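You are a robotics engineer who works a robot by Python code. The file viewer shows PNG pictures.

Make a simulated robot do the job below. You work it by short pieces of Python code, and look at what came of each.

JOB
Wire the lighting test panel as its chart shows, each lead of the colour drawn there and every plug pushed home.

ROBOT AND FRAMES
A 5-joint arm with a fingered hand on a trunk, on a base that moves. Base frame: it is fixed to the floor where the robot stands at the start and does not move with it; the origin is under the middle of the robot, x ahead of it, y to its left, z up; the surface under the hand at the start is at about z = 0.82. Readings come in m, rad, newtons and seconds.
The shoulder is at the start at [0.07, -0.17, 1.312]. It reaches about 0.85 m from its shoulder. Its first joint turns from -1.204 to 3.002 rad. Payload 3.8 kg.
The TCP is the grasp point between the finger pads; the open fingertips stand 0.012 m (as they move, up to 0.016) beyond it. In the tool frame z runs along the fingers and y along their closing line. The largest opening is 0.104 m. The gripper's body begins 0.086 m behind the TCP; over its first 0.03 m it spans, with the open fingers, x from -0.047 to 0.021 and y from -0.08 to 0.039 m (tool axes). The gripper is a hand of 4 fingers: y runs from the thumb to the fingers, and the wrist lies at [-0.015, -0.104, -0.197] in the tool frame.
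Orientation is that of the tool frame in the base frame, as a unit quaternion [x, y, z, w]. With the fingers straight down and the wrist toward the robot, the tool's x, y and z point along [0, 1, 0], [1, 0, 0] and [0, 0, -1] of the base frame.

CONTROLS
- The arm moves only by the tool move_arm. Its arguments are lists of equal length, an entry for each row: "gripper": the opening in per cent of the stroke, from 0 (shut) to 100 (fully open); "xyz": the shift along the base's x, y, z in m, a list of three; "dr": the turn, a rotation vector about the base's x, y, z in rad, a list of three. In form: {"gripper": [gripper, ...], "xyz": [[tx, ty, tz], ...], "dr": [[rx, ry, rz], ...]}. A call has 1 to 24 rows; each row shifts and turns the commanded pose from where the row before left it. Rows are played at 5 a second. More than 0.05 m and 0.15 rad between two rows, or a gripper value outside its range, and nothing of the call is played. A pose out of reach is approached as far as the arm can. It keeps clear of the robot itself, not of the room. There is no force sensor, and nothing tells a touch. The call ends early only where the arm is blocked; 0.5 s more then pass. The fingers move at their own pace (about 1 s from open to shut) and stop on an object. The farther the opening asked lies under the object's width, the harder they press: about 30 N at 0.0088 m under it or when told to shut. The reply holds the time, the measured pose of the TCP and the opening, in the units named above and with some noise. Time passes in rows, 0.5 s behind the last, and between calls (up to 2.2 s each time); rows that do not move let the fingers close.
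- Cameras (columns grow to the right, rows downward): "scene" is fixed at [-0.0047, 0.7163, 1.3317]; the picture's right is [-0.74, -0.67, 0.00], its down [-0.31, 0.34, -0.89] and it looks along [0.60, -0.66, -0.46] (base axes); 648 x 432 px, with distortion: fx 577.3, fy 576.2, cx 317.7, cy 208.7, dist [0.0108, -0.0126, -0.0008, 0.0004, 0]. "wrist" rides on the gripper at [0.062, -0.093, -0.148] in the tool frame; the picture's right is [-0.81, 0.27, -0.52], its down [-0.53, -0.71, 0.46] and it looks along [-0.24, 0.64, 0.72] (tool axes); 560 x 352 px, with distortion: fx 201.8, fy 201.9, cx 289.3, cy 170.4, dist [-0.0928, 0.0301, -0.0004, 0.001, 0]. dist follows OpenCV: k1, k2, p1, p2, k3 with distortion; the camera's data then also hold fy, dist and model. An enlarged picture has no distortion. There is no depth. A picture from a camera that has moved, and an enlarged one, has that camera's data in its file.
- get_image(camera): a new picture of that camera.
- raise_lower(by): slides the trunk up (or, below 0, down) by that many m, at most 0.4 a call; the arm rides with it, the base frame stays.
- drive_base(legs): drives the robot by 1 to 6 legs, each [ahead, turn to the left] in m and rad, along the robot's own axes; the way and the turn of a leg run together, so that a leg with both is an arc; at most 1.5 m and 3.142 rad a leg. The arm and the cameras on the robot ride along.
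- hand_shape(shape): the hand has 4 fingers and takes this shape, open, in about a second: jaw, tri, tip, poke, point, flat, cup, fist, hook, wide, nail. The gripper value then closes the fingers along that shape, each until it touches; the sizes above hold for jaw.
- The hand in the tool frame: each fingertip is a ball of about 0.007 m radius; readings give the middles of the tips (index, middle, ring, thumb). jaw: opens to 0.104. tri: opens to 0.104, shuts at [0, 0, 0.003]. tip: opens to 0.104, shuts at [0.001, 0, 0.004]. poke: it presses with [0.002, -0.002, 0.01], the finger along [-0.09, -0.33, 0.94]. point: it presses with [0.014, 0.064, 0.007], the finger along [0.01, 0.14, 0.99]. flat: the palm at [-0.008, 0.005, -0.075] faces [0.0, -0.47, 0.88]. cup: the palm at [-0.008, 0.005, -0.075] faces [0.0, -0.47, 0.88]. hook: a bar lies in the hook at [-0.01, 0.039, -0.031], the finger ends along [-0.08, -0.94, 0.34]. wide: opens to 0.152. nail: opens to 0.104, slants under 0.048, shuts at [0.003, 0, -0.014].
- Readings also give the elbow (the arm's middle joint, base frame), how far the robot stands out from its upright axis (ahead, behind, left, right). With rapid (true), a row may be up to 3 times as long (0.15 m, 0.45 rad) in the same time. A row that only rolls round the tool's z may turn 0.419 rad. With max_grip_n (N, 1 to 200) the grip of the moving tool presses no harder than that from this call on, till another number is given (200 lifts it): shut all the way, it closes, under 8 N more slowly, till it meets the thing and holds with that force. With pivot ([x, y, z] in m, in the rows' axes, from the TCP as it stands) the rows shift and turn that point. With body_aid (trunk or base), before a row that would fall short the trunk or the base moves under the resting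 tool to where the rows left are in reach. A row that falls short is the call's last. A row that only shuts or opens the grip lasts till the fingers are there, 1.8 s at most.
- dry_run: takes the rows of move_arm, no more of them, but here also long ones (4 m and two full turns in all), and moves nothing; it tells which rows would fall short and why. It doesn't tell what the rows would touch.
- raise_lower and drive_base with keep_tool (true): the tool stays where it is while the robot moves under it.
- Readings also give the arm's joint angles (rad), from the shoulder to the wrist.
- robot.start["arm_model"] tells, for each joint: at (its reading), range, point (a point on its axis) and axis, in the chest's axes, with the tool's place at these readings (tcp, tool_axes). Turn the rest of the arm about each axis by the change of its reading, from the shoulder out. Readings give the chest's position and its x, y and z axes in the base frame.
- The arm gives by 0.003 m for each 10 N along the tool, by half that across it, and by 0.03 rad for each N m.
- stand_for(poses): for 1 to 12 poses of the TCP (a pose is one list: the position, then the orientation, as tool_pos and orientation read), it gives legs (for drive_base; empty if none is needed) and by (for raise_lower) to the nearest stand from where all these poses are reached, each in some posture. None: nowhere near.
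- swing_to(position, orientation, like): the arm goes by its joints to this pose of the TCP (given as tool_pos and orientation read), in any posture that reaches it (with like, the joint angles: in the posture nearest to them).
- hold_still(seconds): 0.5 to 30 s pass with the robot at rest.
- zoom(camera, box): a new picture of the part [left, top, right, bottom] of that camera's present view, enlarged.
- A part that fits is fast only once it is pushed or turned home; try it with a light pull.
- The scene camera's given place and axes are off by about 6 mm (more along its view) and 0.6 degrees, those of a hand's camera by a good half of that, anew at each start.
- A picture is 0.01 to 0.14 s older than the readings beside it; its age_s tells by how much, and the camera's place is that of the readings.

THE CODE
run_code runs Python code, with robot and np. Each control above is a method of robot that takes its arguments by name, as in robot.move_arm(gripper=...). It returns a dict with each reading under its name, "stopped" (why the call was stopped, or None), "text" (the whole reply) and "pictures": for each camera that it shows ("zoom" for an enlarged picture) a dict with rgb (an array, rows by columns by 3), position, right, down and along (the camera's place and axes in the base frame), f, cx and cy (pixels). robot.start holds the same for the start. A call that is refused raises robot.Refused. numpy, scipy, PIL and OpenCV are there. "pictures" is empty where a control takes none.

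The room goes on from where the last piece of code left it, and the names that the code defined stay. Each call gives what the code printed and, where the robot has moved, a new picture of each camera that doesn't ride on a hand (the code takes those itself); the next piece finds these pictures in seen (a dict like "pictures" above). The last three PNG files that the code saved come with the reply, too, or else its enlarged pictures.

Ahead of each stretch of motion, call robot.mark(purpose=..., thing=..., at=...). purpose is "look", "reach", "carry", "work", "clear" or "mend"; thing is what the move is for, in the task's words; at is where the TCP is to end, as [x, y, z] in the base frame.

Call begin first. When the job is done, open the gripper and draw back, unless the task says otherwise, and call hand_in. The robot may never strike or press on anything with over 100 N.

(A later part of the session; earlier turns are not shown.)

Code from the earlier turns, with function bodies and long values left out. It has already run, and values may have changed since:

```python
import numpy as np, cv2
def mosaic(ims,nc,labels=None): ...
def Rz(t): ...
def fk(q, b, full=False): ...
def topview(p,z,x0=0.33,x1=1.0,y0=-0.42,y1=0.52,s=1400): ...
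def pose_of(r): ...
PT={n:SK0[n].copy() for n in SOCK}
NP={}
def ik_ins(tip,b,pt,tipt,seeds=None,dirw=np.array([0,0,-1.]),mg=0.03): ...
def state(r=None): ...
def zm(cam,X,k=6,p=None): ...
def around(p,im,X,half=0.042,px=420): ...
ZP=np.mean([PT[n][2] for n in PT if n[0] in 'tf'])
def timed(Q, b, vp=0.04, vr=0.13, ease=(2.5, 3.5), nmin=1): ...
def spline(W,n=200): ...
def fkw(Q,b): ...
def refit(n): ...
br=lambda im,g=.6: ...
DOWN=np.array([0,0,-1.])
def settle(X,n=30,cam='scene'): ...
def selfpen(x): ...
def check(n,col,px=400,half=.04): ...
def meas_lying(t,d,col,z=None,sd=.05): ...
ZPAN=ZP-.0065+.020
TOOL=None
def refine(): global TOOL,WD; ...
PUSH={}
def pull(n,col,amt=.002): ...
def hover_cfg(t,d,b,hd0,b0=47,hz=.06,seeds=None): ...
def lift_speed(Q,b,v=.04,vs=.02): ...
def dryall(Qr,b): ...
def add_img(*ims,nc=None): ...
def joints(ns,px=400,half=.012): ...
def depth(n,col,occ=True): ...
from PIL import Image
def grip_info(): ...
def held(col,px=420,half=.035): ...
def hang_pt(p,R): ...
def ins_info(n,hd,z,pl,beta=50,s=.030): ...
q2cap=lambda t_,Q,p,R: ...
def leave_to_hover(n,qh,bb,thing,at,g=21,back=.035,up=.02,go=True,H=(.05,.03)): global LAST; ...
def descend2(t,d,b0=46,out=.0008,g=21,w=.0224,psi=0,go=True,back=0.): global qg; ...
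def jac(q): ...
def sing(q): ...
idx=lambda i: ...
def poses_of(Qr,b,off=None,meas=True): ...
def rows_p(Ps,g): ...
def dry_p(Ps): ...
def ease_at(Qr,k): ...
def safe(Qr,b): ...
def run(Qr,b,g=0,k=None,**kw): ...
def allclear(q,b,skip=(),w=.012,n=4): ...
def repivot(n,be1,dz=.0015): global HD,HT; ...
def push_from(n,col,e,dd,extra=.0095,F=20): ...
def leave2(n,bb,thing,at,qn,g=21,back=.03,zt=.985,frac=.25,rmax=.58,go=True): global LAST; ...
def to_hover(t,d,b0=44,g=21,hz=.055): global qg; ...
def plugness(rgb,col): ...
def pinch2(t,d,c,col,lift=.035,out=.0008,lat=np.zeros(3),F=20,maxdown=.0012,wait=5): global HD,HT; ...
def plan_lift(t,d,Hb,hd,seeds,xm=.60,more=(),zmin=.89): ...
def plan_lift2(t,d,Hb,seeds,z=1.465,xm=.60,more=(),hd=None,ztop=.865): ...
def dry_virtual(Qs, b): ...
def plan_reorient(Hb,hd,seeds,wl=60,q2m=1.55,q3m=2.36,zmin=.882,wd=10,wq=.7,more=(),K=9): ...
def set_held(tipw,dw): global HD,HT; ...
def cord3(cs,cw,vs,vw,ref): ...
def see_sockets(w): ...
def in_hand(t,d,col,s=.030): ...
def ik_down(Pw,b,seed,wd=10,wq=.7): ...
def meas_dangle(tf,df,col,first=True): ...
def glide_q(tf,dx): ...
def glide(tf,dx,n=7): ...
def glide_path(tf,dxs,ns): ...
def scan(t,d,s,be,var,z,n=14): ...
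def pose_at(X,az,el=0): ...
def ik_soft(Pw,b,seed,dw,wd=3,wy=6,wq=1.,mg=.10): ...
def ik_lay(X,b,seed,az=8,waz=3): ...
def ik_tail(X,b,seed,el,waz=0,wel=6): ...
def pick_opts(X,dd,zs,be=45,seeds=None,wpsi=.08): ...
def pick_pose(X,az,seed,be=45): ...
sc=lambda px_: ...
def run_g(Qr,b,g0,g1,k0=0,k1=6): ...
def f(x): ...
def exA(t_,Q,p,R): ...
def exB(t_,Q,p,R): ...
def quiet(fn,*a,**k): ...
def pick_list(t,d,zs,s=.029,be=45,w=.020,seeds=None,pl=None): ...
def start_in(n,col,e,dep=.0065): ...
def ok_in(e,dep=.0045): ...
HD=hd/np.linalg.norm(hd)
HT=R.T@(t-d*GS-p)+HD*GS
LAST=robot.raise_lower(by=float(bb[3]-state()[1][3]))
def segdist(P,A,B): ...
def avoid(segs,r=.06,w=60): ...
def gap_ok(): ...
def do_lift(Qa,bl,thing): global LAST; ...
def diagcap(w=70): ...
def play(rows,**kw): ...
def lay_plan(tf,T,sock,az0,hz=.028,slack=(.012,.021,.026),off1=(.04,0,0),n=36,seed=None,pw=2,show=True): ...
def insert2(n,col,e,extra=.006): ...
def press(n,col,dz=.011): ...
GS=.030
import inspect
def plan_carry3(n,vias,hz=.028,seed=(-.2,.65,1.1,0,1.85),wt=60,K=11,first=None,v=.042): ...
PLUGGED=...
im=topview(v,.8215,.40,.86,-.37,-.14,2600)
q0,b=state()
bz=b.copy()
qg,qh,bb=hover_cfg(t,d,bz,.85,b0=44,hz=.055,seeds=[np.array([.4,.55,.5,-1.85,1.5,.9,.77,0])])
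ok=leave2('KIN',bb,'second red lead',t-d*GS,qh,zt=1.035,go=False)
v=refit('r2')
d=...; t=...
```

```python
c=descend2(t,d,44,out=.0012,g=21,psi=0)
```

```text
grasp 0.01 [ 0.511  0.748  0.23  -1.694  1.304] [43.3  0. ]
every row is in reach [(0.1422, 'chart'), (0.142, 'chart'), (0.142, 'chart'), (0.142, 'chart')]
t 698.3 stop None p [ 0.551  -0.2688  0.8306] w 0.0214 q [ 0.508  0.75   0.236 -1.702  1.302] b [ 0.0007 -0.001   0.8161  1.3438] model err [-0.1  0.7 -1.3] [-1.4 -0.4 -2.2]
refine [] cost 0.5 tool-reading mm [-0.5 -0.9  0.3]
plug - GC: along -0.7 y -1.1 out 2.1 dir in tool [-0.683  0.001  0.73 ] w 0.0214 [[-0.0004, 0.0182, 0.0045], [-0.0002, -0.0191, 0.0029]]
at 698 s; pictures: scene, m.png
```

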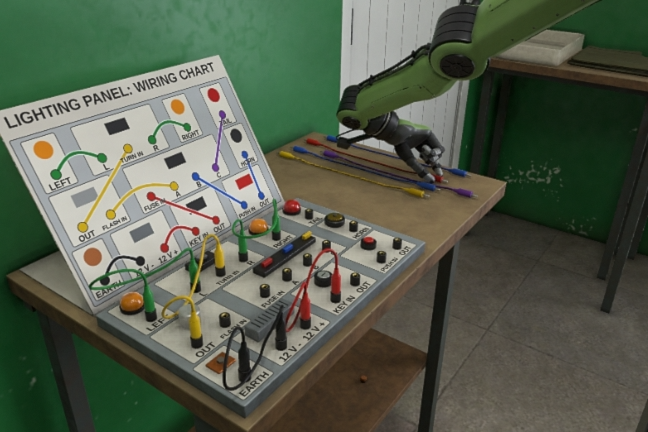

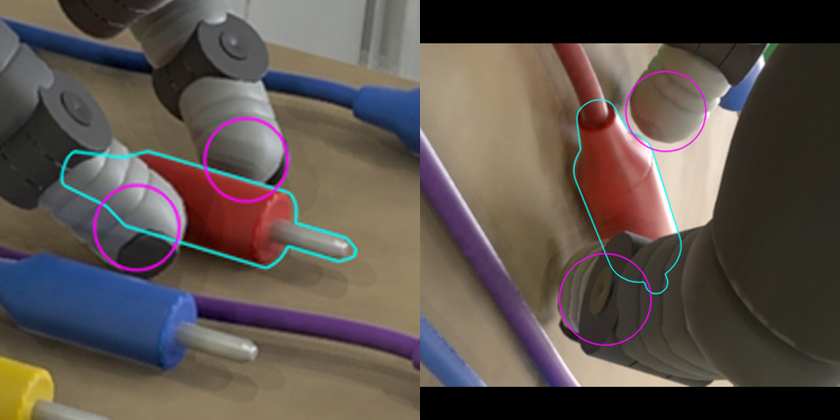

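```python
V=pinch2(t,d,c,'r',lift=.03,out=.0008,lat=np.array([.004,0,0]),F=20,wait=6)
```

```text
t 700.2 stop None p [ 0.5511 -0.2686  0.8303] w 0.0063 q [ 0.506  0.75   0.241 -1.702  1.304] b [ 0.0002 -0.001   0.8161  1.3439] model err [-0.4  0.8 -1.6] [-2.2  1.3 -3.3]
t 700.2 w 0.0063 [ 0.8 12.3  4.1] [-0.2 -8.9  3.2] gap 21.2 dOUT 1.3
t 702.1 stop None p [ 0.5572 -0.269   0.8587] w 0.0064 q [ 0.557  0.787  0.22  -1.782  1.293] b [ 0.0008 -0.001   0.8161  1.3438] model err [ 1.   0.2 -1.8] [-0.9  1.6  2.4]
t 702.1 w 0.0064 [ 0.8 12.3  4.1] [ 0.2 -9.4  3.6] gap 21.7 dOUT 0.8
refine [] cost 0.4 tool-reading mm [-1.2 -0.3  0. ]
held [-0.019   0.0025  0.0256] [-0.687   0.0257  0.7262] beta 43.4 out 0.8 s 29.2 y 0.3 [(56, 0.07, [-0.3, 0.0]), (44, 0.08, [0.0, 0.1])]
   out_GC 1.3
at 702 s; pictures: scene, m.png
```

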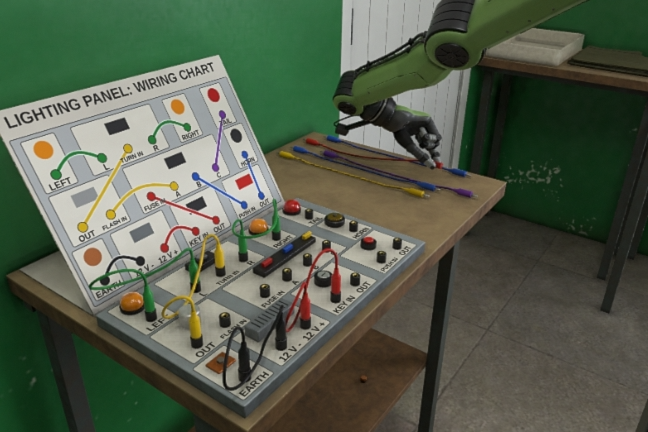

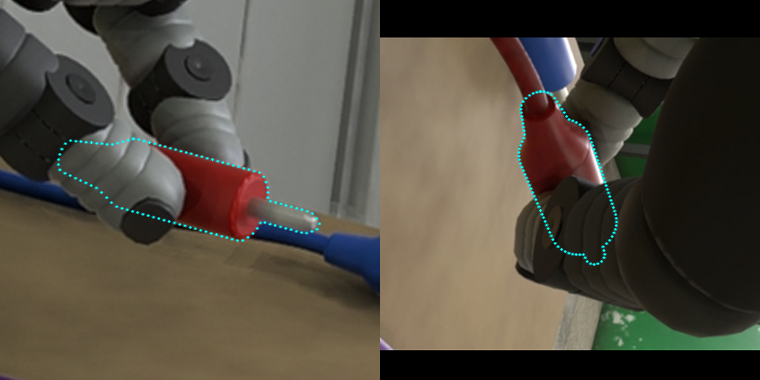

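```python
for hd in (.816,.92,1.05,1.2,1.5): print(hd,[ins_info(n,hd,1.465,PLUGGED,50) for n in ('FUSE',)])
Hb=np.array([.470,.085,.885])
Qa,Qb,bl=plan_lift2(t,d,Hb,[[-.77,1.7,1.61,.72,2.05]],xm=.60,hd=None,more=[diagcap()])
```

```text
0.816 ['88:14fuses']
0.92 ['91:13fuses']
1.05 ['96:12fuses']
1.2 ['104:11fuses']
1.5 ['126:8R']
end 0.0 [0.516 0.082 1.15 ] [-0.74  1.71  1.78  0.46  2.16] d [ 0. -0. -1.] y [ 0.6   0.8  -0.03] (0.2447, 'chart')
top [ 0.645 -0.294  1.211] [-0.77  1.5   1.87 -1.96  1.18] d [-0.12 -0.87  0.47] y [0.95 0.02 0.33] (0.2967, 'chart')
hang at top [ 0.6603 -0.2574  0.8643]
[[ 0.56 -0.27  0.98  0.61 -0.27  0.65  0.56  0.79  0.22 -1.78  1.29 -1.   -0.05  0.02]
 [ 0.56 -0.28  0.99  0.61 -0.26  0.66  0.38  0.79  0.53 -1.89  1.09 -0.95 -0.28  0.12]
 [ 0.57 -0.29  1.03  0.61 -0.26  0.69  0.11  0.84  1.   -1.96  0.85 -0.76 -0.61  0.21]
 [ 0.58 -0.3   1.07  0.6  -0.26  0.73 -0.2   0.96  1.45 -1.98  0.76 -0.47 -0.83  0.29]
 [ 0.57 -0.3   1.13  0.58 -0.27  0.78 -0.56  1.16  1.83 -1.98  0.81 -0.15 -0.89  0.43]
 [ 0.6  -0.3   1.18  0.61 -0.26  0.83 -0.78  1.41  1.94 -1.97  1.03 -0.04 -0.86  0.51]
 [ 0.65 -0.29  1.21  0.66 -0.26  0.86 -0.77  1.5   1.87 -1.96  1.18 -0.12 -0.87  0.47]] 19 (0, 19, (0.1518, 'table', [0.001, 0.014, 0.004]))
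[[ 0.65 -0.29  1.21  0.66 -0.26  0.86 -0.77  1.5   1.87 -1.96  1.18 -0.12 -0.87  0.47]
 [ 0.63 -0.24  1.22  0.63 -0.21  0.87 -0.74  1.54  2.04 -1.97  0.93  0.12 -0.82  0.55]
 [ 0.63 -0.14  1.23  0.61 -0.11  0.89 -0.6   1.54  2.27 -1.85  0.79  0.43 -0.81  0.4 ]
 [ 0.62 -0.06  1.22  0.6  -0.01  0.88 -0.55  1.54  2.36 -1.57  0.96  0.64 -0.76  0.1 ]
 [ 0.61  0.03  1.2   0.57  0.06  0.88 -0.52  1.54  2.35 -1.24  1.21  0.76 -0.61 -0.24]
 [ 0.6   0.09  1.18  0.55  0.12  0.88 -0.5   1.49  2.26 -0.85  1.45  0.72 -0.38 -0.57]
 [ 0.58  0.12  1.17  0.53  0.14  0.88 -0.5   1.41  2.1  -0.43  1.69  0.55 -0.11 -0.83]
 [ 0.55  0.12  1.16  0.5   0.12  0.88 -0.55  1.37  1.93  0.05  1.95  0.25  0.15 -0.96]
 [ 0.52  0.09  1.15  0.47  0.09  0.88 -0.71  1.64  1.8   0.41  2.14  0.02  0.05 -1.  ]] 27 (19, 27, (0.2364, 'chart', [-0.028, 0.025, -0.037]))
at 702 s; pictures: none, as the robot has not moved
```

```python
if do_lift(Qa,bl,'second red lead to socket FUSE IN'):
    Qb,b=plan_reorient(Hb,None,[[-.77,1.7,1.61,.72,2.05]],wl=8,wd=5,wq=1.2,q3m=2.38,more=[diagcap()])
    print(dryall(Qb,b))
v=zm('scene',np.array([.64,-.26,.9]),2.5); Image.fromarray(br(v['rgb'],.8)).resize((972,648),Image.LANCZOS).save('m.png')
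```

```text
REFUSED would fall short: row 11, 15 (row 11: joint 4 at its end (1 is at the shoulder); short by 0.011 m and 0.07 rad; no clear posture reaches the last pose from here; with body_aid the robot looks for a pl
at 702 s; pictures: scene, m.png
```

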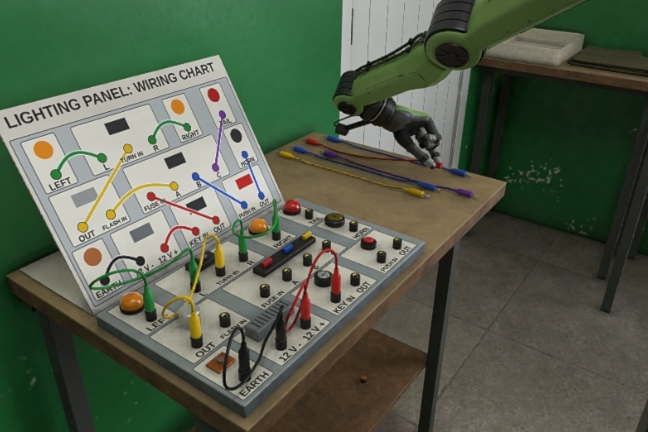

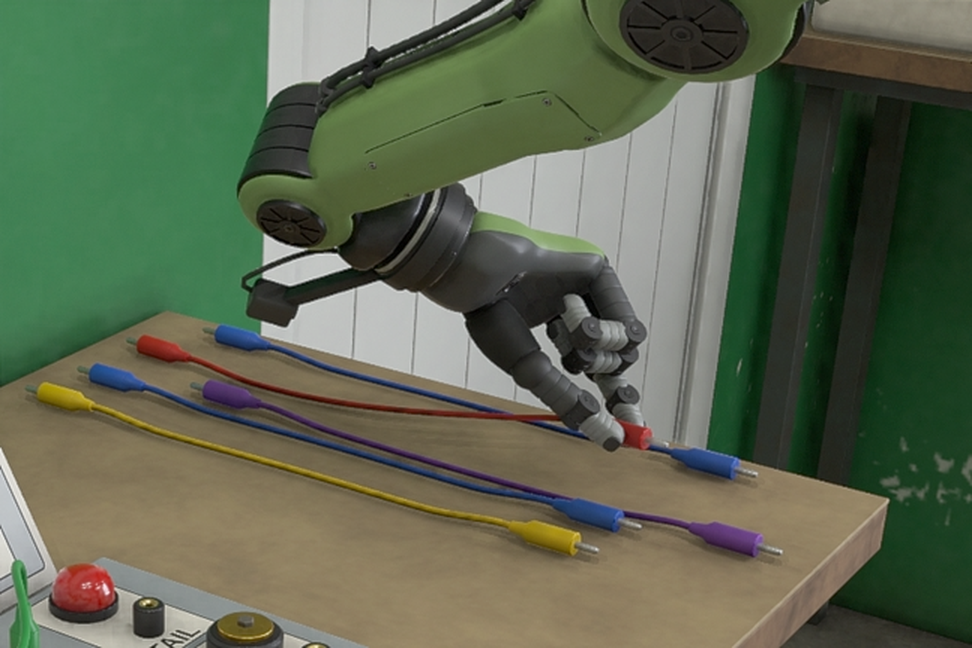

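```python
def soften(Qa,b,lim=-1.925,v=None):
    Q=spline(list(Qa),240); Q[:,3]=lim+np.logaddexp(0,(Q[:,3]-lim)/.02)*.02; Q[:,3]+=(Qa[0,3]-Q[0,3])*np.linspace(1,0,len(Q))**4
    return timed(Q,b,lift_speed(Q,b,.04,.022) if v is None else v,.14,(2,2.5))
Qa2=soften(Qa,bl); pp,Rr,_=fkw(Qa2,bl); print(np.c_[pp,hang_pt(pp,Rr),Qa2].round(2)[::3],len(Qa2))
if do_lift(Qa2,bl,'second red lead to socket FUSE IN'):
    Qb,b=plan_reorient(Hb,None,[[-.77,1.7,1.61,.72,2.05]],wl=8,wd=5,wq=1.2,q3m=2.38,more=[diagcap(),lambda t_,Q,p,R:np.maximum(0,-1.92-Q[:,3])*60])
    print(dryall(Qb,b))
v=zm('scene',np.array([.64,-.26,.9]),2.5); Image.fromarray(br(v['rgb'],.8)).resize((972,648),Image.LANCZOS).save('m.png')
```

```text
[[ 0.56 -0.27  0.98  0.61 -0.27  0.65  0.56  0.79  0.22 -1.78  1.29]
 [ 0.56 -0.28  0.99  0.61 -0.26  0.66  0.38  0.79  0.53 -1.89  1.08]
 [ 0.58 -0.29  1.02  0.62 -0.26  0.68  0.11  0.84  0.99 -1.92  0.85]
 [ 0.59 -0.3   1.06  0.61 -0.26  0.72 -0.19  0.95  1.44 -1.92  0.76]
 [ 0.58 -0.3   1.12  0.59 -0.26  0.77 -0.55  1.16  1.83 -1.92  0.81]
 [ 0.61 -0.29  1.17  0.62 -0.26  0.82 -0.78  1.42  1.93 -1.92  1.04]
 [ 0.65 -0.29  1.21  0.66 -0.25  0.86 -0.77  1.5   1.87 -1.92  1.18]] 19
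REFUSED would fall short: row 11, 15 (row 11: the arm can't take that pose from this posture; short by 0.011 m and 0.07 rad; no clear posture reaches the last pose from here; with body_aid the robot looks for
at 702 s; pictures: scene, m.png
```

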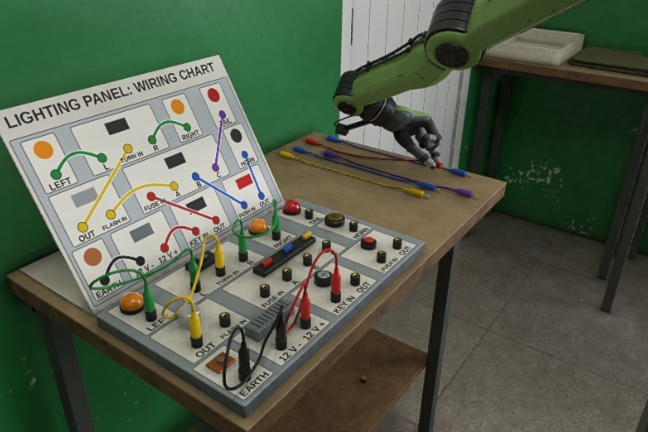

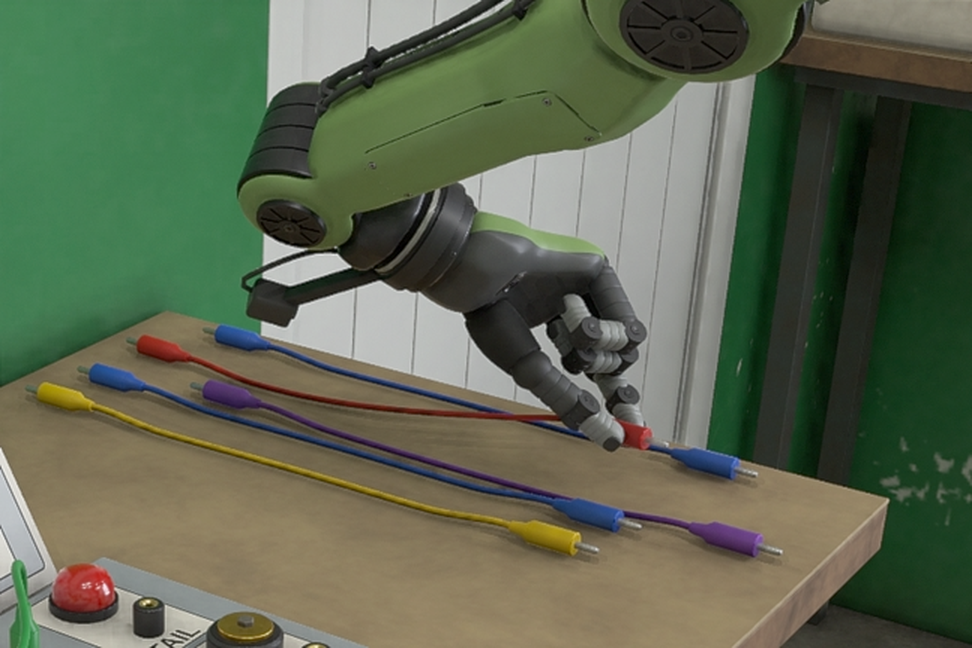

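```python
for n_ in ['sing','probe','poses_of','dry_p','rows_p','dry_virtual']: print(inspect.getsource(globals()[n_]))
q0,b=state()
for i,q in enumerate(Qa2): print(i,q.round(2),np.round(sing(q),4),selfpen(q).round(3))
print(dry_p(poses_of(Qa2,b)))
```

```text
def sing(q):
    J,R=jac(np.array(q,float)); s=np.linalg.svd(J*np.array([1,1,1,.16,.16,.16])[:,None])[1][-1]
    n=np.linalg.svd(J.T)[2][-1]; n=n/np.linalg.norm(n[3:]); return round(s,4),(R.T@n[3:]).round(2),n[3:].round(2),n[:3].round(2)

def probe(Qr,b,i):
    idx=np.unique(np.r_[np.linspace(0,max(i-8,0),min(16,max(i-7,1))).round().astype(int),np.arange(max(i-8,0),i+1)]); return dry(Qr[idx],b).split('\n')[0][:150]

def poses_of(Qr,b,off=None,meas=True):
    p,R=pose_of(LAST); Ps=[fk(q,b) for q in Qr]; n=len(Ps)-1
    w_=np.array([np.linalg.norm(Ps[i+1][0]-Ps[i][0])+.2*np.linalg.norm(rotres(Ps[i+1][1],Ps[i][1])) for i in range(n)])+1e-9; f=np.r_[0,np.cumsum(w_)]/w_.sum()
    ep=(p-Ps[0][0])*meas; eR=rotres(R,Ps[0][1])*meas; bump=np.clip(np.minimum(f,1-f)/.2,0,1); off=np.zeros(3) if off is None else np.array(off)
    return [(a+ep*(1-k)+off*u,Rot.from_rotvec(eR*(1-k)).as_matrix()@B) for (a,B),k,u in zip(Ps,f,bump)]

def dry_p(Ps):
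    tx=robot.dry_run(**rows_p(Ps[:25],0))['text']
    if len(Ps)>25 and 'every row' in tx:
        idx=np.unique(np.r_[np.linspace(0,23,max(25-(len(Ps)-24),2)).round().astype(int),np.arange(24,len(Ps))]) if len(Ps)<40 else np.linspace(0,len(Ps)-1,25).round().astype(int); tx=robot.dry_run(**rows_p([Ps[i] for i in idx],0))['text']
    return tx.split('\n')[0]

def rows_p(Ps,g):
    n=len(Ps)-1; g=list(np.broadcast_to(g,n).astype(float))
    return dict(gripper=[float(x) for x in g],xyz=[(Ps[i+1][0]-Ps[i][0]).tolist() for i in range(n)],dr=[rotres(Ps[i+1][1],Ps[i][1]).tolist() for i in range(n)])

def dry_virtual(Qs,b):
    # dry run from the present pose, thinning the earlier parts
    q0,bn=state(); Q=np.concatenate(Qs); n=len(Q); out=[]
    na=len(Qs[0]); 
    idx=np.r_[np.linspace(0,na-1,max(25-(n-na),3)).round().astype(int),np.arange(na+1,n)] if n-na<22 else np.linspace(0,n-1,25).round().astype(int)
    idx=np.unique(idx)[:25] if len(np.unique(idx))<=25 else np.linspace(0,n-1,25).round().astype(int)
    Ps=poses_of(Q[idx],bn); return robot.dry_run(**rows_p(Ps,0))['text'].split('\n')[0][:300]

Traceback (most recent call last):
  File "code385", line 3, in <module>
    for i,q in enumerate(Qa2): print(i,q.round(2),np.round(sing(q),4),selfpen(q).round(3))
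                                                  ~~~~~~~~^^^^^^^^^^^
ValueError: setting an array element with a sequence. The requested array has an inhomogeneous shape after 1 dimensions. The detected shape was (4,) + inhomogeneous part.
at 702 s; pictures: none, as the robot has not moved
```

```python
for i,q in enumerate(Qa2): s_=sing(q); print(i,q.round(2),s_[0],s_[1],s_[3],selfpen(q).round(3))
print(dry_p(poses_of(Qa2,b)))
for off in ([1.5,1.5,-1.5],[-1.5,-1.5,1.5],[0,0,-3.5],[0,0,3.5]): print(off,dry_p(poses_of(Qa2,b,np.array(off)/1000))[:140])
```

```text
0 [ 0.56  0.79  0.22 -1.78  1.29] 0.0513 [-0.21  0.87 -0.44] [-2.1   3.15  2.39] 0.0
1 [ 0.54  0.79  0.26 -1.8   1.27] 0.0514 [-0.18  0.88 -0.45] [-2.18  3.11  2.33] 0.0
2 [ 0.47  0.78  0.38 -1.84  1.18] 0.0526 [-0.07  0.88 -0.46] [-2.38  2.9   2.13] 0.0
3 [ 0.38  0.79  0.53 -1.89  1.08] 0.0566 [ 0.05  0.88 -0.48] [-2.51  2.44  1.85] 0.0
4 [ 0.29  0.8   0.69 -1.91  0.99] 0.0622 [ 0.12  0.87 -0.49] [-2.54  1.92  1.65] 0.0
5 [ 0.2   0.82  0.84 -1.92  0.91] 0.0688 [ 0.15  0.86 -0.49] [-2.52  1.41  1.53] 0.0
6 [ 0.11  0.84  0.99 -1.92  0.85] 0.0756 [ 0.17  0.85 -0.5 ] [-2.48  0.95  1.5 ] 0.0
7 [ 0.02  0.87  1.14 -1.92  0.8 ] 0.082 [ 0.17  0.85 -0.5 ] [-2.43  0.54  1.53] 0.0
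8 [-0.08  0.91  1.29 -1.92  0.77] 0.0869 [ 0.17  0.85 -0.5 ] [-2.37  0.17  1.63] 0.0
9 [-0.19  0.95  1.44 -1.92  0.76] 0.0891 [-0.16 -0.85  0.5 ] [ 2.31  0.16 -1.78] 0.0
10 [-0.3   1.01  1.58 -1.92  0.76] 0.088 [-0.14 -0.85  0.5 ] [ 2.24  0.46 -1.98] 0.0
11 [-0.42  1.08  1.71 -1.92  0.77] 0.0835 [-0.11 -0.86  0.5 ] [ 2.16  0.73 -2.24] 0.0
12 [-0.55  1.16  1.83 -1.92  0.81] 0.0763 [ 0.07  0.87 -0.49] [-2.1  -0.98  2.55] 0.0
13 [-0.69  1.27  1.92 -1.92  0.88] 0.0675 [ 0.    0.88 -0.48] [-2.11 -1.2   2.93] 0.0
14 [-0.77  1.36  1.95 -1.92  0.97] 0.0625 [-0.07  0.88 -0.47] [-2.3  -1.26  3.2 ] 0.0
15 [-0.78  1.42  1.93 -1.92  1.04] 0.0616 [ 0.12 -0.88  0.46] [ 2.52  1.19 -3.3 ] 0.0
16 [-0.78  1.47  1.91 -1.92  1.11] 0.062 [ 0.15 -0.88  0.45] [ 2.77  1.06 -3.32] 0.0
17 [-0.78  1.49  1.88 -1.92  1.17] 0.0628 [ 0.17 -0.88  0.45] [ 2.94  0.94 -3.29] 0.0
18 [-0.77  1.5   1.87 -1.92  1.18] 0.0632 [ 0.18 -0.87  0.45] [ 3.    0.89 -3.27] 0.0
would fall short: row 16 (row 16: the arm can't take that pose from this posture; short by 0.018 m and 0.052 rad; no clear posture reaches the last pose from here; with body_aid the robot looks for a place from which the rows are in reach)
[1.5, 1.5, -1.5] would fall short: row 18 (row 18: the arm can't take that pose from this posture; short by 0.008 m and 0.017 rad; no clear posture reaches t
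[-1.5, -1.5, 1.5] would fall short: row 11, 15 (row 11: the arm can't take that pose from this posture; short by 0.011 m and 0.07 rad; no clear posture reache
[0, 0, -3.5] would fall short: row 18 (row 18: the arm can't take that pose from this posture; short by 0.008 m and 0.017 rad; no clear posture reaches t
[0, 0, 3.5] would fall short: row 11, 15 (row 11: the arm can't take that pose from this posture; short by 0.011 m and 0.07 rad; no clear posture reache
at 702 s; pictures: scene
```

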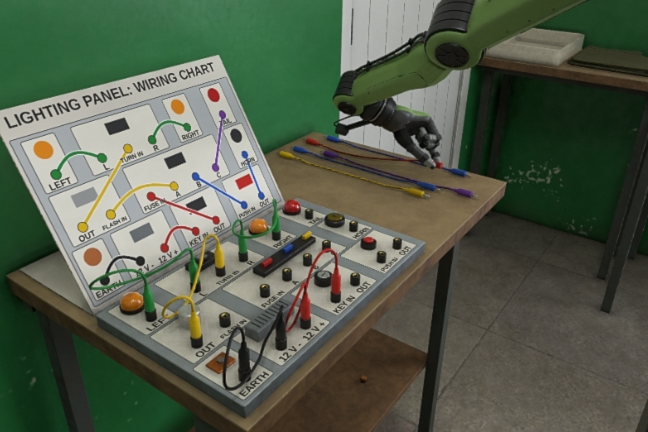

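```python
def normal_of(q,b):
    J,R=jac(np.array(q,float)); n=np.linalg.svd(J.T)[2][-1]; Rb=Rz(b[2]); n=np.r_[Rb@n[:3],Rb@n[3:]]; return n
def poses_n(Qr,b,a0,a1):
    Ps=poses_of(Qr,b); N=[normal_of(q,b) for q in Qr]
    for i in range(1,len(N)):
        if N[i]@N[i-1]<0: N[i]=-N[i]
    f=np.linspace(0,1,len(Qr)); a=(a0+(a1-a0)*f)*np.clip(f/.2,0,1)
    return [(p+n[:3]/np.linalg.norm(n[:3])*k/1000,R) for (p,R),n,k in zip(Ps,N,a)]
for a0,a1 in ((0,0),(1,1),(-1,-1),(2,2),(-2,-2),(0,2),(0,-2),(3,3),(-3,-3),(.5,.5),(-.5,-.5)):
    print(a0,a1,dry_p(poses_n(Qa2,b,a0,a1))[:130])
```

```text
0 0 would fall short: row 16 (row 16: the arm can't take that pose from this posture; short by 0.018 m and 0.052 rad; no clear posture
1 1 would fall short: row 14 (row 14: the arm can't take that pose from this posture; short by 0.014 m and 0.052 rad; no clear posture
-1 -1 every row is in reach
2 2 would fall short: row 13 (row 13: the arm can't take that pose from this posture; short by 0.012 m and 0.07 rad; no clear posture 
-2 -2 every row is in reach
0 2 would fall short: row 13 (row 13: the arm can't take that pose from this posture; short by 0.012 m and 0.07 rad; no clear posture 
0 -2 every row is in reach
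3 3 would fall short: row 3, 14 (row 3: the arm is stretched; short by 0.009 m and 0.14 rad; no clear posture reaches the last pose fr
-3 -3 every row is in reach
0.5 0.5 would fall short: row 16 (row 16: the arm can't take that pose from this posture; short by 0.018 m and 0.052 rad; no clear posture
-0.5 -0.5 every row is in reach
at 702 s; pictures: scene
```

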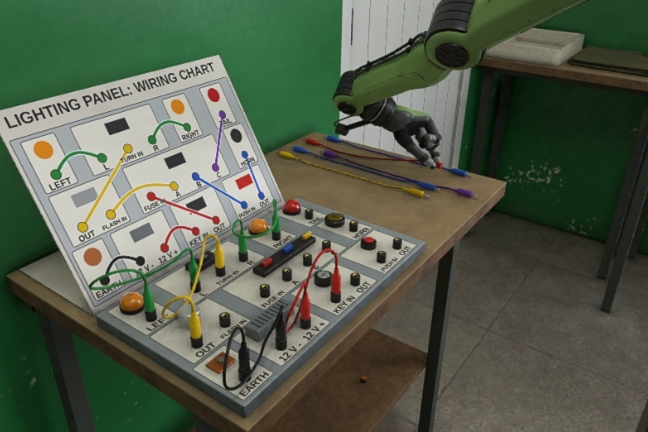

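```python
_safe_old=safe
def safe(Qr,b):
    Ps=poses_of(Qr,b); tx=dry_p(Ps)
    if 'every row' in tx: print('in reach',len(Ps)); return Ps
    for mode in (1,0):
        good=[a for a in (-3,-2,-1,1,2,3) if 'every row' in dry_p(poses_n(Qr,b,a*mode,a))]
        if good:
            a=good[len(good)//2] if len(good)%2 else sorted(good,key=abs)[0]; print('in reach with normal offset',mode,good,a); return poses_n(Qr,b,a*mode,a)
    return _safe_old(Qr,b)
q4cap=lambda t_,Q,p,R:np.maximum(0,-1.92-Q[:,3])*60
if do_lift(Qa2,bl,'second red lead to socket FUSE IN'):
    Qb,b=plan_reorient(Hb,None,[[-.77,1.7,1.61,.72,2.05]],wl=8,wd=5,wq=1.2,q3m=2.38,more=[diagcap(),q4cap])
v=zm('scene',np.array([.64,-.26,.9]),2.5); Image.fromarray(br(v['rgb'],.8)).resize((972,648),Image.LANCZOS).save('m.png')
```

```text
in reach with normal offset 1 [-3, -2, -1] -2
t 704.1 stop None p [ 0.5568 -0.2698  0.9797] w 0.0068 q [ 0.557  0.787  0.222 -1.785  1.292] b [0.0003 0.0003 0.8161 1.4633] model err [ 1.1 -2.3 -0.8] [-2.8  0.2 -1.2]
in reach 19
t 708.3 stop None p [ 0.6485 -0.2882  1.2049] w 0.0066 q [-0.775  1.506  1.876 -1.923  1.178] b [ 0.0006 -0.0008  0.8162  1.4658] model err [ 0.5  0.3 -1.3] [ 0.4 -1.3 -1.1]
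t 708.3 w 0.0066 [ 0.8 12.3  4.1] [ 0.2 -9.4  3.6] gap 21.7 dOUT 0.8
end 0.1 [0.516 0.081 1.15 ] [-0.75  1.72  1.78  0.46  2.16] d [ 0.   -0.01 -1.  ] y [ 0.59  0.81 -0.03] (0.2448, 'chart')
[[ 0.65 -0.29  1.21  0.66 -0.25  0.86 -0.78  1.51  1.88 -1.92  1.18 -0.08 -0.88  0.46]
 [ 0.64 -0.24  1.22  0.64 -0.2   0.87 -0.74  1.54  2.03 -1.92  0.92  0.16 -0.83  0.54]
 [ 0.63 -0.14  1.23  0.61 -0.11  0.89 -0.6   1.54  2.26 -1.82  0.72  0.47 -0.77  0.43]
 [ 0.62 -0.05  1.22  0.59 -0.02  0.88 -0.55  1.54  2.36 -1.56  0.83  0.69 -0.7   0.16]
 [ 0.61  0.03  1.2   0.57  0.06  0.88 -0.52  1.55  2.35 -1.2   1.06  0.82 -0.55 -0.15]
 [ 0.6   0.09  1.19  0.55  0.12  0.88 -0.51  1.55  2.24 -0.78  1.33  0.81 -0.33 -0.48]
 [ 0.58  0.12  1.17  0.52  0.13  0.88 -0.54  1.56  2.07 -0.3   1.62  0.64 -0.09 -0.76]
 [ 0.55  0.11  1.16  0.49  0.11  0.88 -0.64  1.64  1.89  0.16  1.93  0.3   0.03 -0.95]
 [ 0.52  0.08  1.15  0.47  0.09  0.88 -0.74  1.72  1.79  0.44  2.15  0.02 -0.   -1.  ]] 26 (14, 26, (0.2386, 'chart', [0.001, 0.014, 0.004]))
at 711 s; pictures: scene, m.png
```

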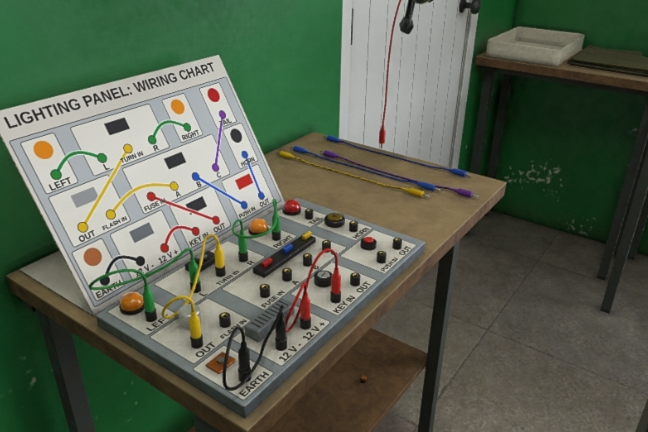

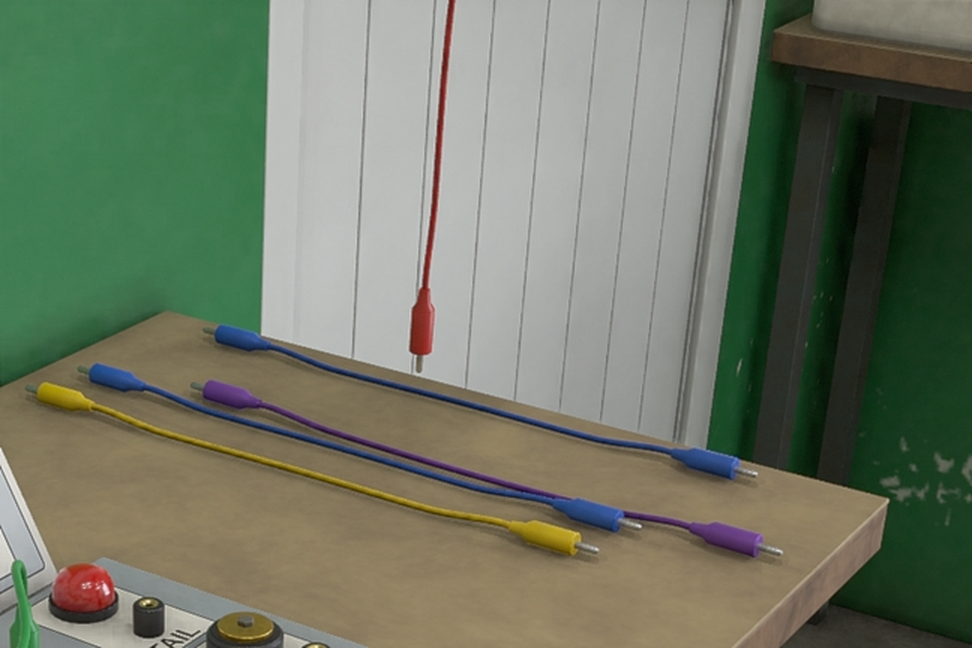

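```python
robot.mark(purpose='carry',thing='second red lead to socket FUSE IN',at=[float(x) for x in fk(Qb[-1],b)[0]])
if run(Qb,b,0):
    grip_info(); Hh=hang_pt(*pose_of(LAST)); print(Hh, settle(Hh+[0,0,.026],12))
    tf,df=meas_dangle(Hh,DOWN,'r',True); im1=np.array(Image.open('m.png')); held('r',400); add_img(im1)
```

```text
in reach with normal offset 1 [1, 2] 1
t 715.2 stop None p [0.6081 0.0533 1.1998] w 0.005 q [-0.518  1.567  2.327 -1.077  1.171] b [ 0.0007 -0.0004  0.8161  1.4636] model err [0.5 0.1 0.6] [ 0.7  0.3 -0.7]
t 718.2 stop None p [0.5163 0.0829 1.1488] w 0.0074 q [-0.747  1.73   1.778  0.461  2.178] b [ 0.0009 -0.0006  0.8161  1.4636] model err [-0.8  0.4 -0.7] [ 3.4  1.  -0.9]
t 718.2 w 0.0074 [ 0.8 12.3  4.1] [ 0.2 -9.4  3.6] gap 21.7 dOUT 0.8
[0.4703 0.087  0.8837] 11
refine ['C', 'HORN', 'B', 'FLASH'] cost 1.6 tool-reading mm [ 0.7 -1.  -0.3]
dangling [0.4729 0.1072 0.8817] [ 0.025  0.036 -0.999] tilt 2.5 [(122, 0.1, [0.0, -0.0]), (124, 0.12, [-0.0, -0.0])]
refine ['C', 'HORN', 'B'] cost 1.5 tool-reading mm [ 0.7 -1.  -0.4]
held [-0.023   0.0013  0.0222] [-0.8029 -0.0076  0.5961] beta 53.4 out 0.7 s 29.8 y 0.1 [(75, 0.1, [0.2, -0.5]), (60, 0.15, [-0.1, 0.2])]
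   out_GC 1.1
at 721 s; pictures: scene, m.png
```

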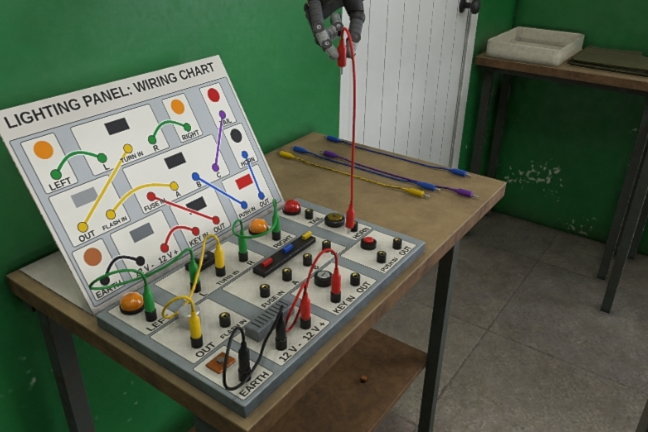

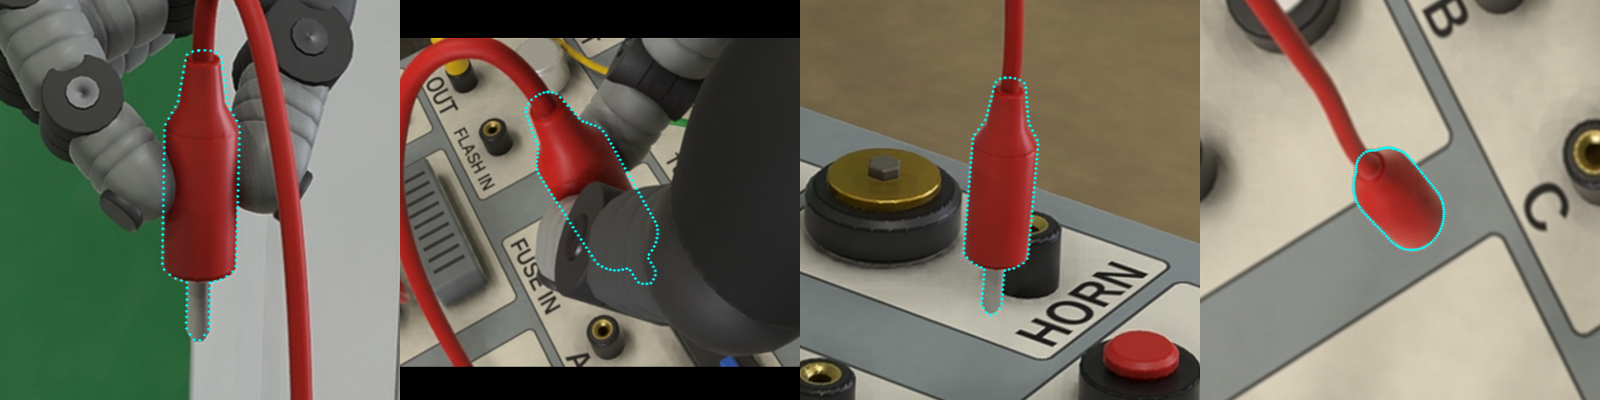

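```python
tf2,df2=meas_dangle(tf,df,'r',False); tf=(tf+tf2)/2
TT=np.array([.462,.089,ZPAN])
Qr,b,k=lay_plan(tf,TT,'FUSE',70,slack=(.010,.032,.052),pw=3); print(k,len(Qr))
o=ik_ins(PT['FUSE']-[0,0,.0134],b,HD,HT,[Qr[-1]]); print(o.cost,o.x,allclear(o.x,b,['FUSE'],.012,3))
```

```text
refine ['C', 'HORN', 'B', 'POUT'] cost 1.3 tool-reading mm [ 0.6 -1.  -0.4]
dangling [0.4729 0.1073 0.8817] [ 0.027  0.034 -0.999] tilt 2.5 [(123, 0.11, [0.0, -0.0]), (125, 0.17, [-0.0, -0.0])]
r0 0.268 end r 0.187 az 93 tool az 87 [-0.0948  0.0972  1.3907 -0.218   1.2543]
[[ 0.52  0.08  1.15 -0.75  1.73  1.78  0.46  2.18  0.12 -0.14 -0.98]
 [ 0.51  0.08  1.13 -0.78  1.72  1.8   0.39  2.17  0.11 -0.18 -0.98]
 [ 0.51  0.07  1.11 -0.82  1.7   1.83  0.3   2.17  0.1  -0.23 -0.97]
 [ 0.51  0.08  1.1  -0.73  1.43  1.89  0.14  2.13  0.07 -0.11 -0.99]
 [ 0.52  0.11  1.09 -0.56  0.99  1.96 -0.14  2.    0.06  0.06 -1.  ]
 [ 0.54  0.17  1.06 -0.3   0.5   1.93 -0.5   1.69  0.04  0.06 -1.  ]
 [ 0.54  0.23  1.   -0.13  0.25  1.69 -0.48  1.43  0.    0.01 -1.  ]
 [ 0.5   0.26  0.93 -0.09  0.12  1.44 -0.27  1.28 -0.    0.   -1.  ]]
path error 0.0004388067978514444 24 (23, 24, (0.0504, 'FUSE', [0.0, -0.014, 0.003]))
7 24
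8.612300272218643e-25 [-0.0338  0.0851  1.1664 -0.0545  1.2411] [(0.0109, 'A', [-0.028, 0.025, -0.037]), (0.0127, 'fuses', [-0.028, 0.025, -0.037]), (0.0201, 'batt', [0.0, -0.013, 0.003])]
at 721 s; pictures: m.png
```

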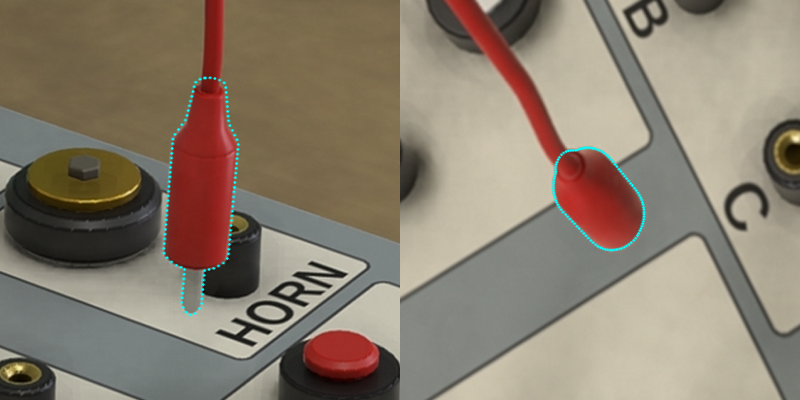

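```python
robot.mark(purpose='carry',thing='plug of the second red lead to socket FUSE IN',at=[float(x) for x in fk(Qr[-1],b)[0]])
if run(Qr,b,0):
    grip_info(); e=check('FUSE','r')
    v=zm('scene',np.array([.47,.19,.86]),3); add_img(np.array(Image.fromarray(br(v['rgb'],.8)).resize((600,400),Image.LANCZOS)))
```

```text
in reach 24
t 725.4 stop None p [0.495  0.2608 0.9129] w 0.0071 q [-0.094  0.098  1.391 -0.22   1.257] b [0.0005 0.001  0.8161 1.4628] model err [ 1.2 -1.1 -1.1] [-0.7  0.4 -0.3]
t 725.4 w 0.0071 [ 1.  10.3  4.6] [-0.1 -9.7  3.1] gap 20.1 dOUT 1.8
refine ['FLASH'] cost 0.9 tool-reading mm [-1.3 -0.1  0.8]
held [-0.0225  0.0015  0.0234] [-0.7805  0.0124  0.625 ] beta 51.3 out 0.9 s 30.1 y 0.8 [(86, 0.09, [-0.5, 0.1]), (62, 0.18, [0.1, -0.1])]
tip-FUSE [ 0.5  2.  26.8] dir [ 0.019  0.037 -0.999] tips [0.001, 0.0103, 0.0046] [-0.0001, -0.0097, 0.0031]
at 726 s; pictures: scene, m.png
```

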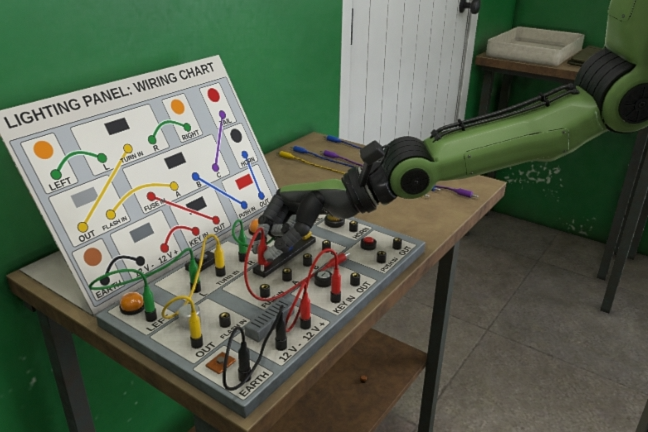

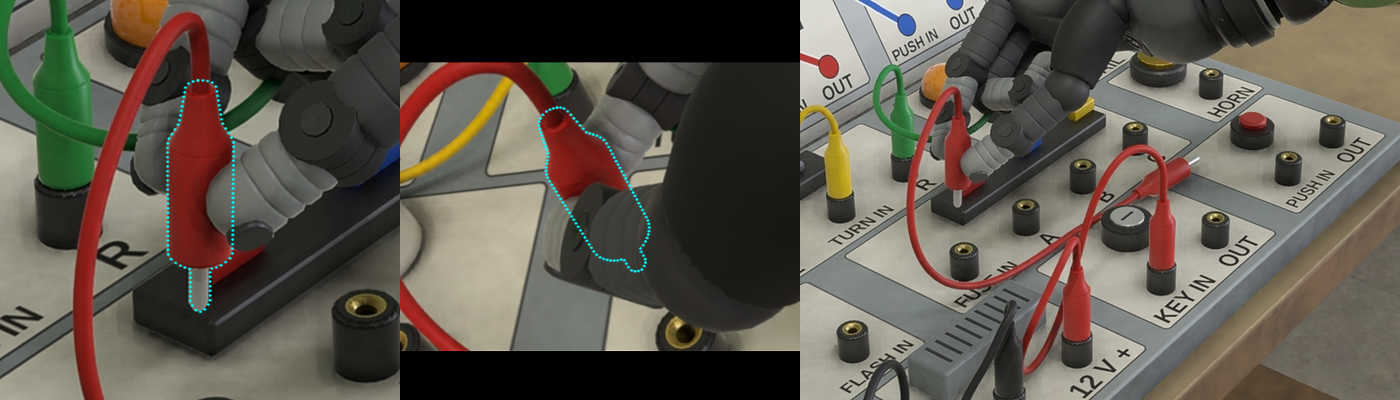

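```python
e,dp=insert2('FUSE','r',e,extra=.0085); print(e,dp)
```

```text
t 726.6 stop None p [0.4938 0.2592 0.8907] w 0.0071 q [-0.065  0.093  1.3   -0.195  1.236] b [0.0005 0.001  0.8161 1.4628] model err [ 0.3 -1.   0.6] [3.5 0.6 0.5]
refine [] cost 0.2 tool-reading mm [-0.5  0.6 -0.5]
held [-0.0222  0.0021  0.023 ] [-0.7812  0.0321  0.6235] beta 51.4 out 0.8 s 29.7 y 0.8 [(94, 0.11, [-0.7, -0.1]), (60, 0.2, [0.1, -0.1])]
tip-FUSE [0.4 0.  3.7] dir [ 0.024  0.001 -1.   ] tips [0.001, 0.0103, 0.0046] [-0.0001, -0.0097, 0.0031]
t 727.9 stop None p [0.4934 0.26   0.8825] w 0.007 q [-0.051  0.091  1.258 -0.175  1.243] b [0.0001 0.0007 0.8161 1.4629] model err [-0.3 -0.   0.6] [1.9 0.3 0.3]
t 727.9 w 0.0070 [ 1.  10.3  4.6] [  0.7 -10.1   3.5] gap 20.4 dOUT 1.0
refine [] cost 0.1 tool-reading mm [-0.1 -0.6 -0.1]
held [-0.0214  0.0014  0.0234] [-0.7691  0.0138  0.639 ] beta 50.3 out 0.6 s 29.5 y 0.9 [(91, 0.1, [-0.6, 0.1]), (62, 0.18, [0.1, -0.2])]
tip-FUSE [-0.6  0.4 -3.9] dir [-0.004  0.019 -1.   ] tips [0.001, 0.0103, 0.0046] [0.0007, -0.0101, 0.0035]
NOT IN
[-0.0006  0.0004 -0.0039] None
at 728 s; pictures: scene, m.png
```

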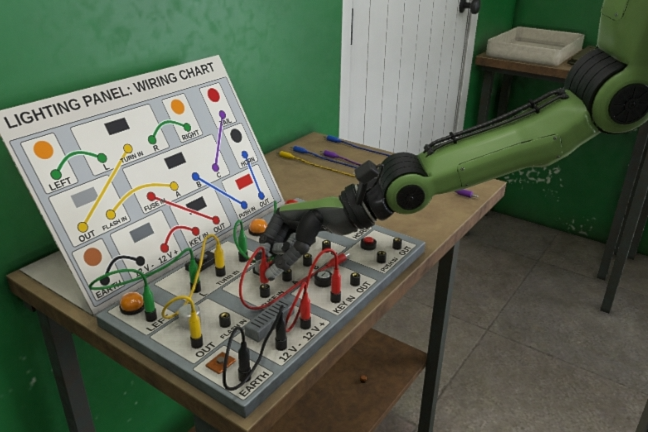

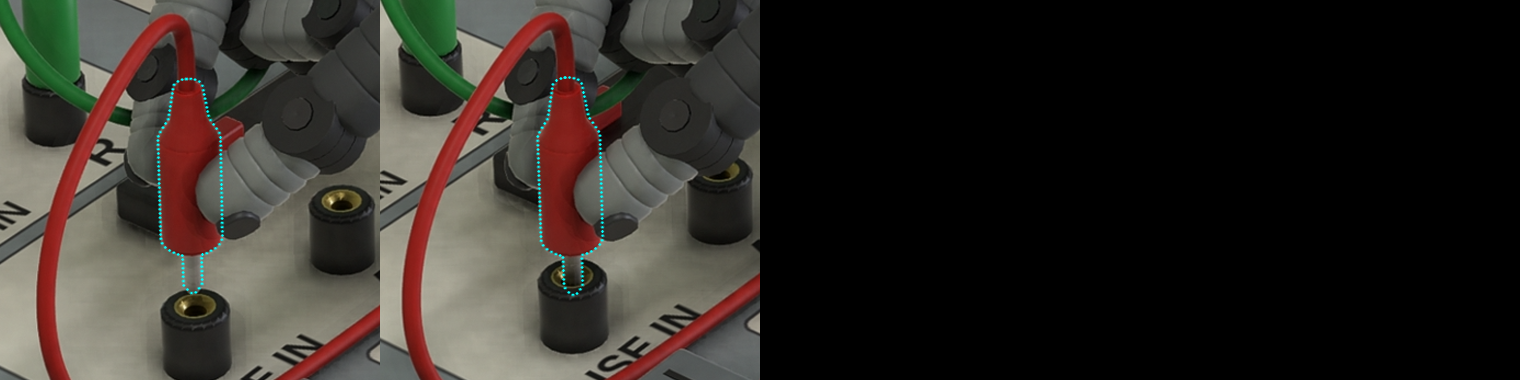

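```python
def finish(n,col,e,extra=.0085):
    dp=push_from(n,col,e,TOOL[1]@HD,extra=extra); ims=[np.array(Image.open('m.png'))]
    if dp>.0129: dp=pull(n,col); grip_info()
    ims.append(joints([n],380)); Image.fromarray(mosaic(ims,2)).save('m.png'); return dp
dp=finish('FUSE','r',e,.009)
```

```text
t 729.3 stop None p [0.4938 0.2591 0.8713] w 0.0071 q [-0.028  0.087  1.178 -0.105  1.239] b [-0.0017 -0.0018  0.816   1.4635] model err [1.  0.3 0.3] [2.8 0.3 0.1]
FUSE depth mm 13.13 lean [-0.008 -0.026] [(97, 0.11, [0.0, -0.0])]
hand moved 11.1 of 18.5
t 729.3 w 0.0071 [ 3.  11.6  3.4] [ 1.3 -8.8  2.8] gap 20.5 dOUT 1.6
t 730.6 stop None p [0.4928 0.2593 0.8726] w 0.006 q [-0.04   0.087  1.213 -0.143  1.239] b [-0.0004  0.0005  0.8163  1.4626] model err [ 1.1 -0.6 -0.1] [ 0.6 -1.4 -0.6]
FUSE depth mm 13.13 lean [ 0.011 -0.005] [(96, 0.11, [0.0, -0.0])]
t 730.6 w 0.0060 [ 0.9 12.6  4.2] [ 0.9 -9.2  3. ] gap 21.8 dOUT 0.9
at 731 s; pictures: scene, m.png
```

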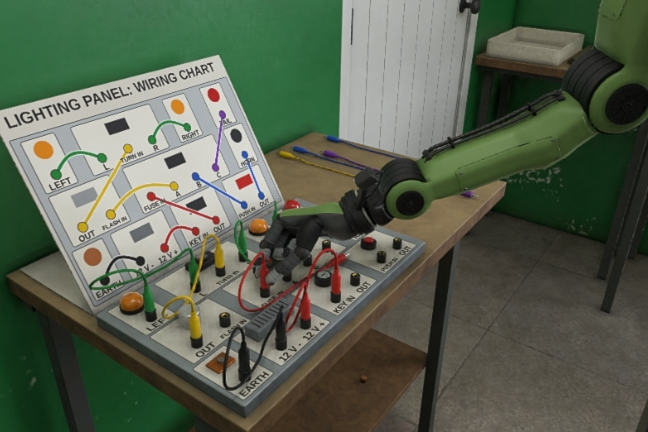

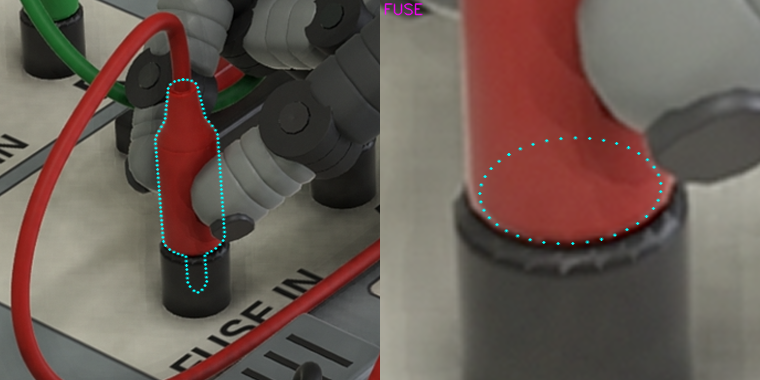

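```python
def seams(ns,px=380,half=.009):
    ims=[]
    for n in ns:
        acc=0
        for i in range(3):
            v=zm('scene',PT[n],6); acc=acc+around(v,br(v['rgb'],.55),PT[n]-[0,0,.002],half,px).astype(float)/3
        ims.append(acc.astype(np.uint8))
    return mosaic(ims,min(4,len(ns)),list(ns))
Image.fromarray(seams(['FUSE','KIN','VP','R'])).save('m.png')
```

```text
at 731 s; pictures: m.png
```

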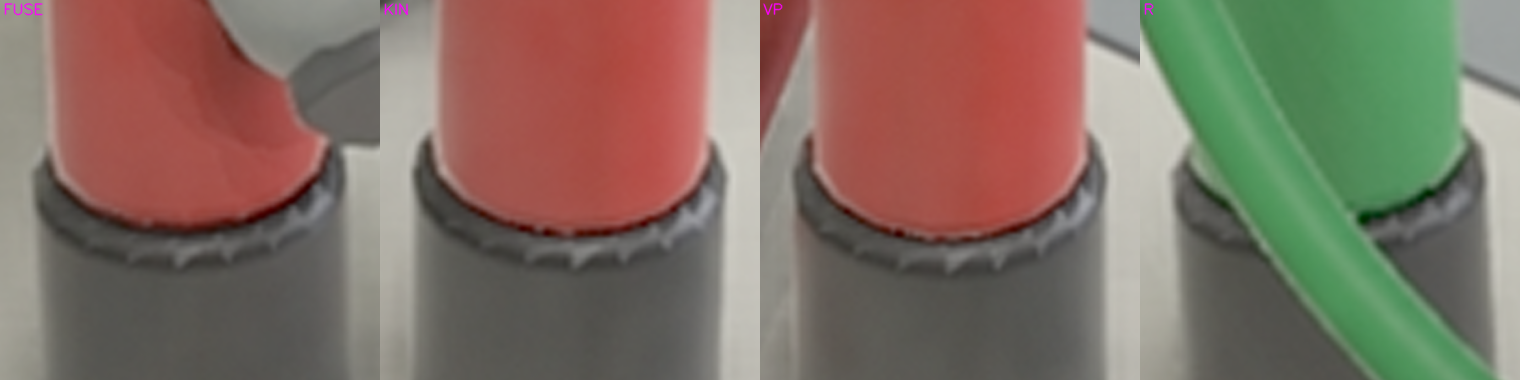

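```python
dp=press('FUSE','r',.0115); PUSH['FUSE']+=.002; dp=pull('FUSE','r',.0015); grip_info()
Image.fromarray(seams(['FUSE','KIN'])).save('m.png')
```

```text
t 731.7 stop None p [0.4937 0.2595 0.8703] w 0.0064 q [-0.028  0.087  1.173 -0.101  1.239] b [-0.0022 -0.0019  0.8158  1.4632] model err [1.9 1.6 1. ] [ 3.5 -0.4  0.4]
FUSE depth mm 13.35 lean [ 0.007 -0.019] [(96, 0.1, [0.0, -0.0])]
t 731.7 w 0.0064 [ 3.1 10.7  4.3] [ 1.9 -9.1  3.2] gap 19.9 dOUT 1.6
t 732.6 stop None p [0.4931 0.2595 0.8722] w 0.0057 q [-0.038  0.087  1.208 -0.138  1.239] b [-0.     -0.      0.8164  1.4625] model err [ 0.6 -0.2 -0.1] [ 1.7 -0.1 -0.7]
FUSE depth mm 13.32 lean [ 0.014 -0.015] [(96, 0.11, [0.0, -0.0])]
t 732.6 w 0.0057 [ 1.8 11.5  3.9] [ 0.9 -8.7  3.2] gap 20.2 dOUT 1.1
at 733 s; pictures: scene, m.png
```

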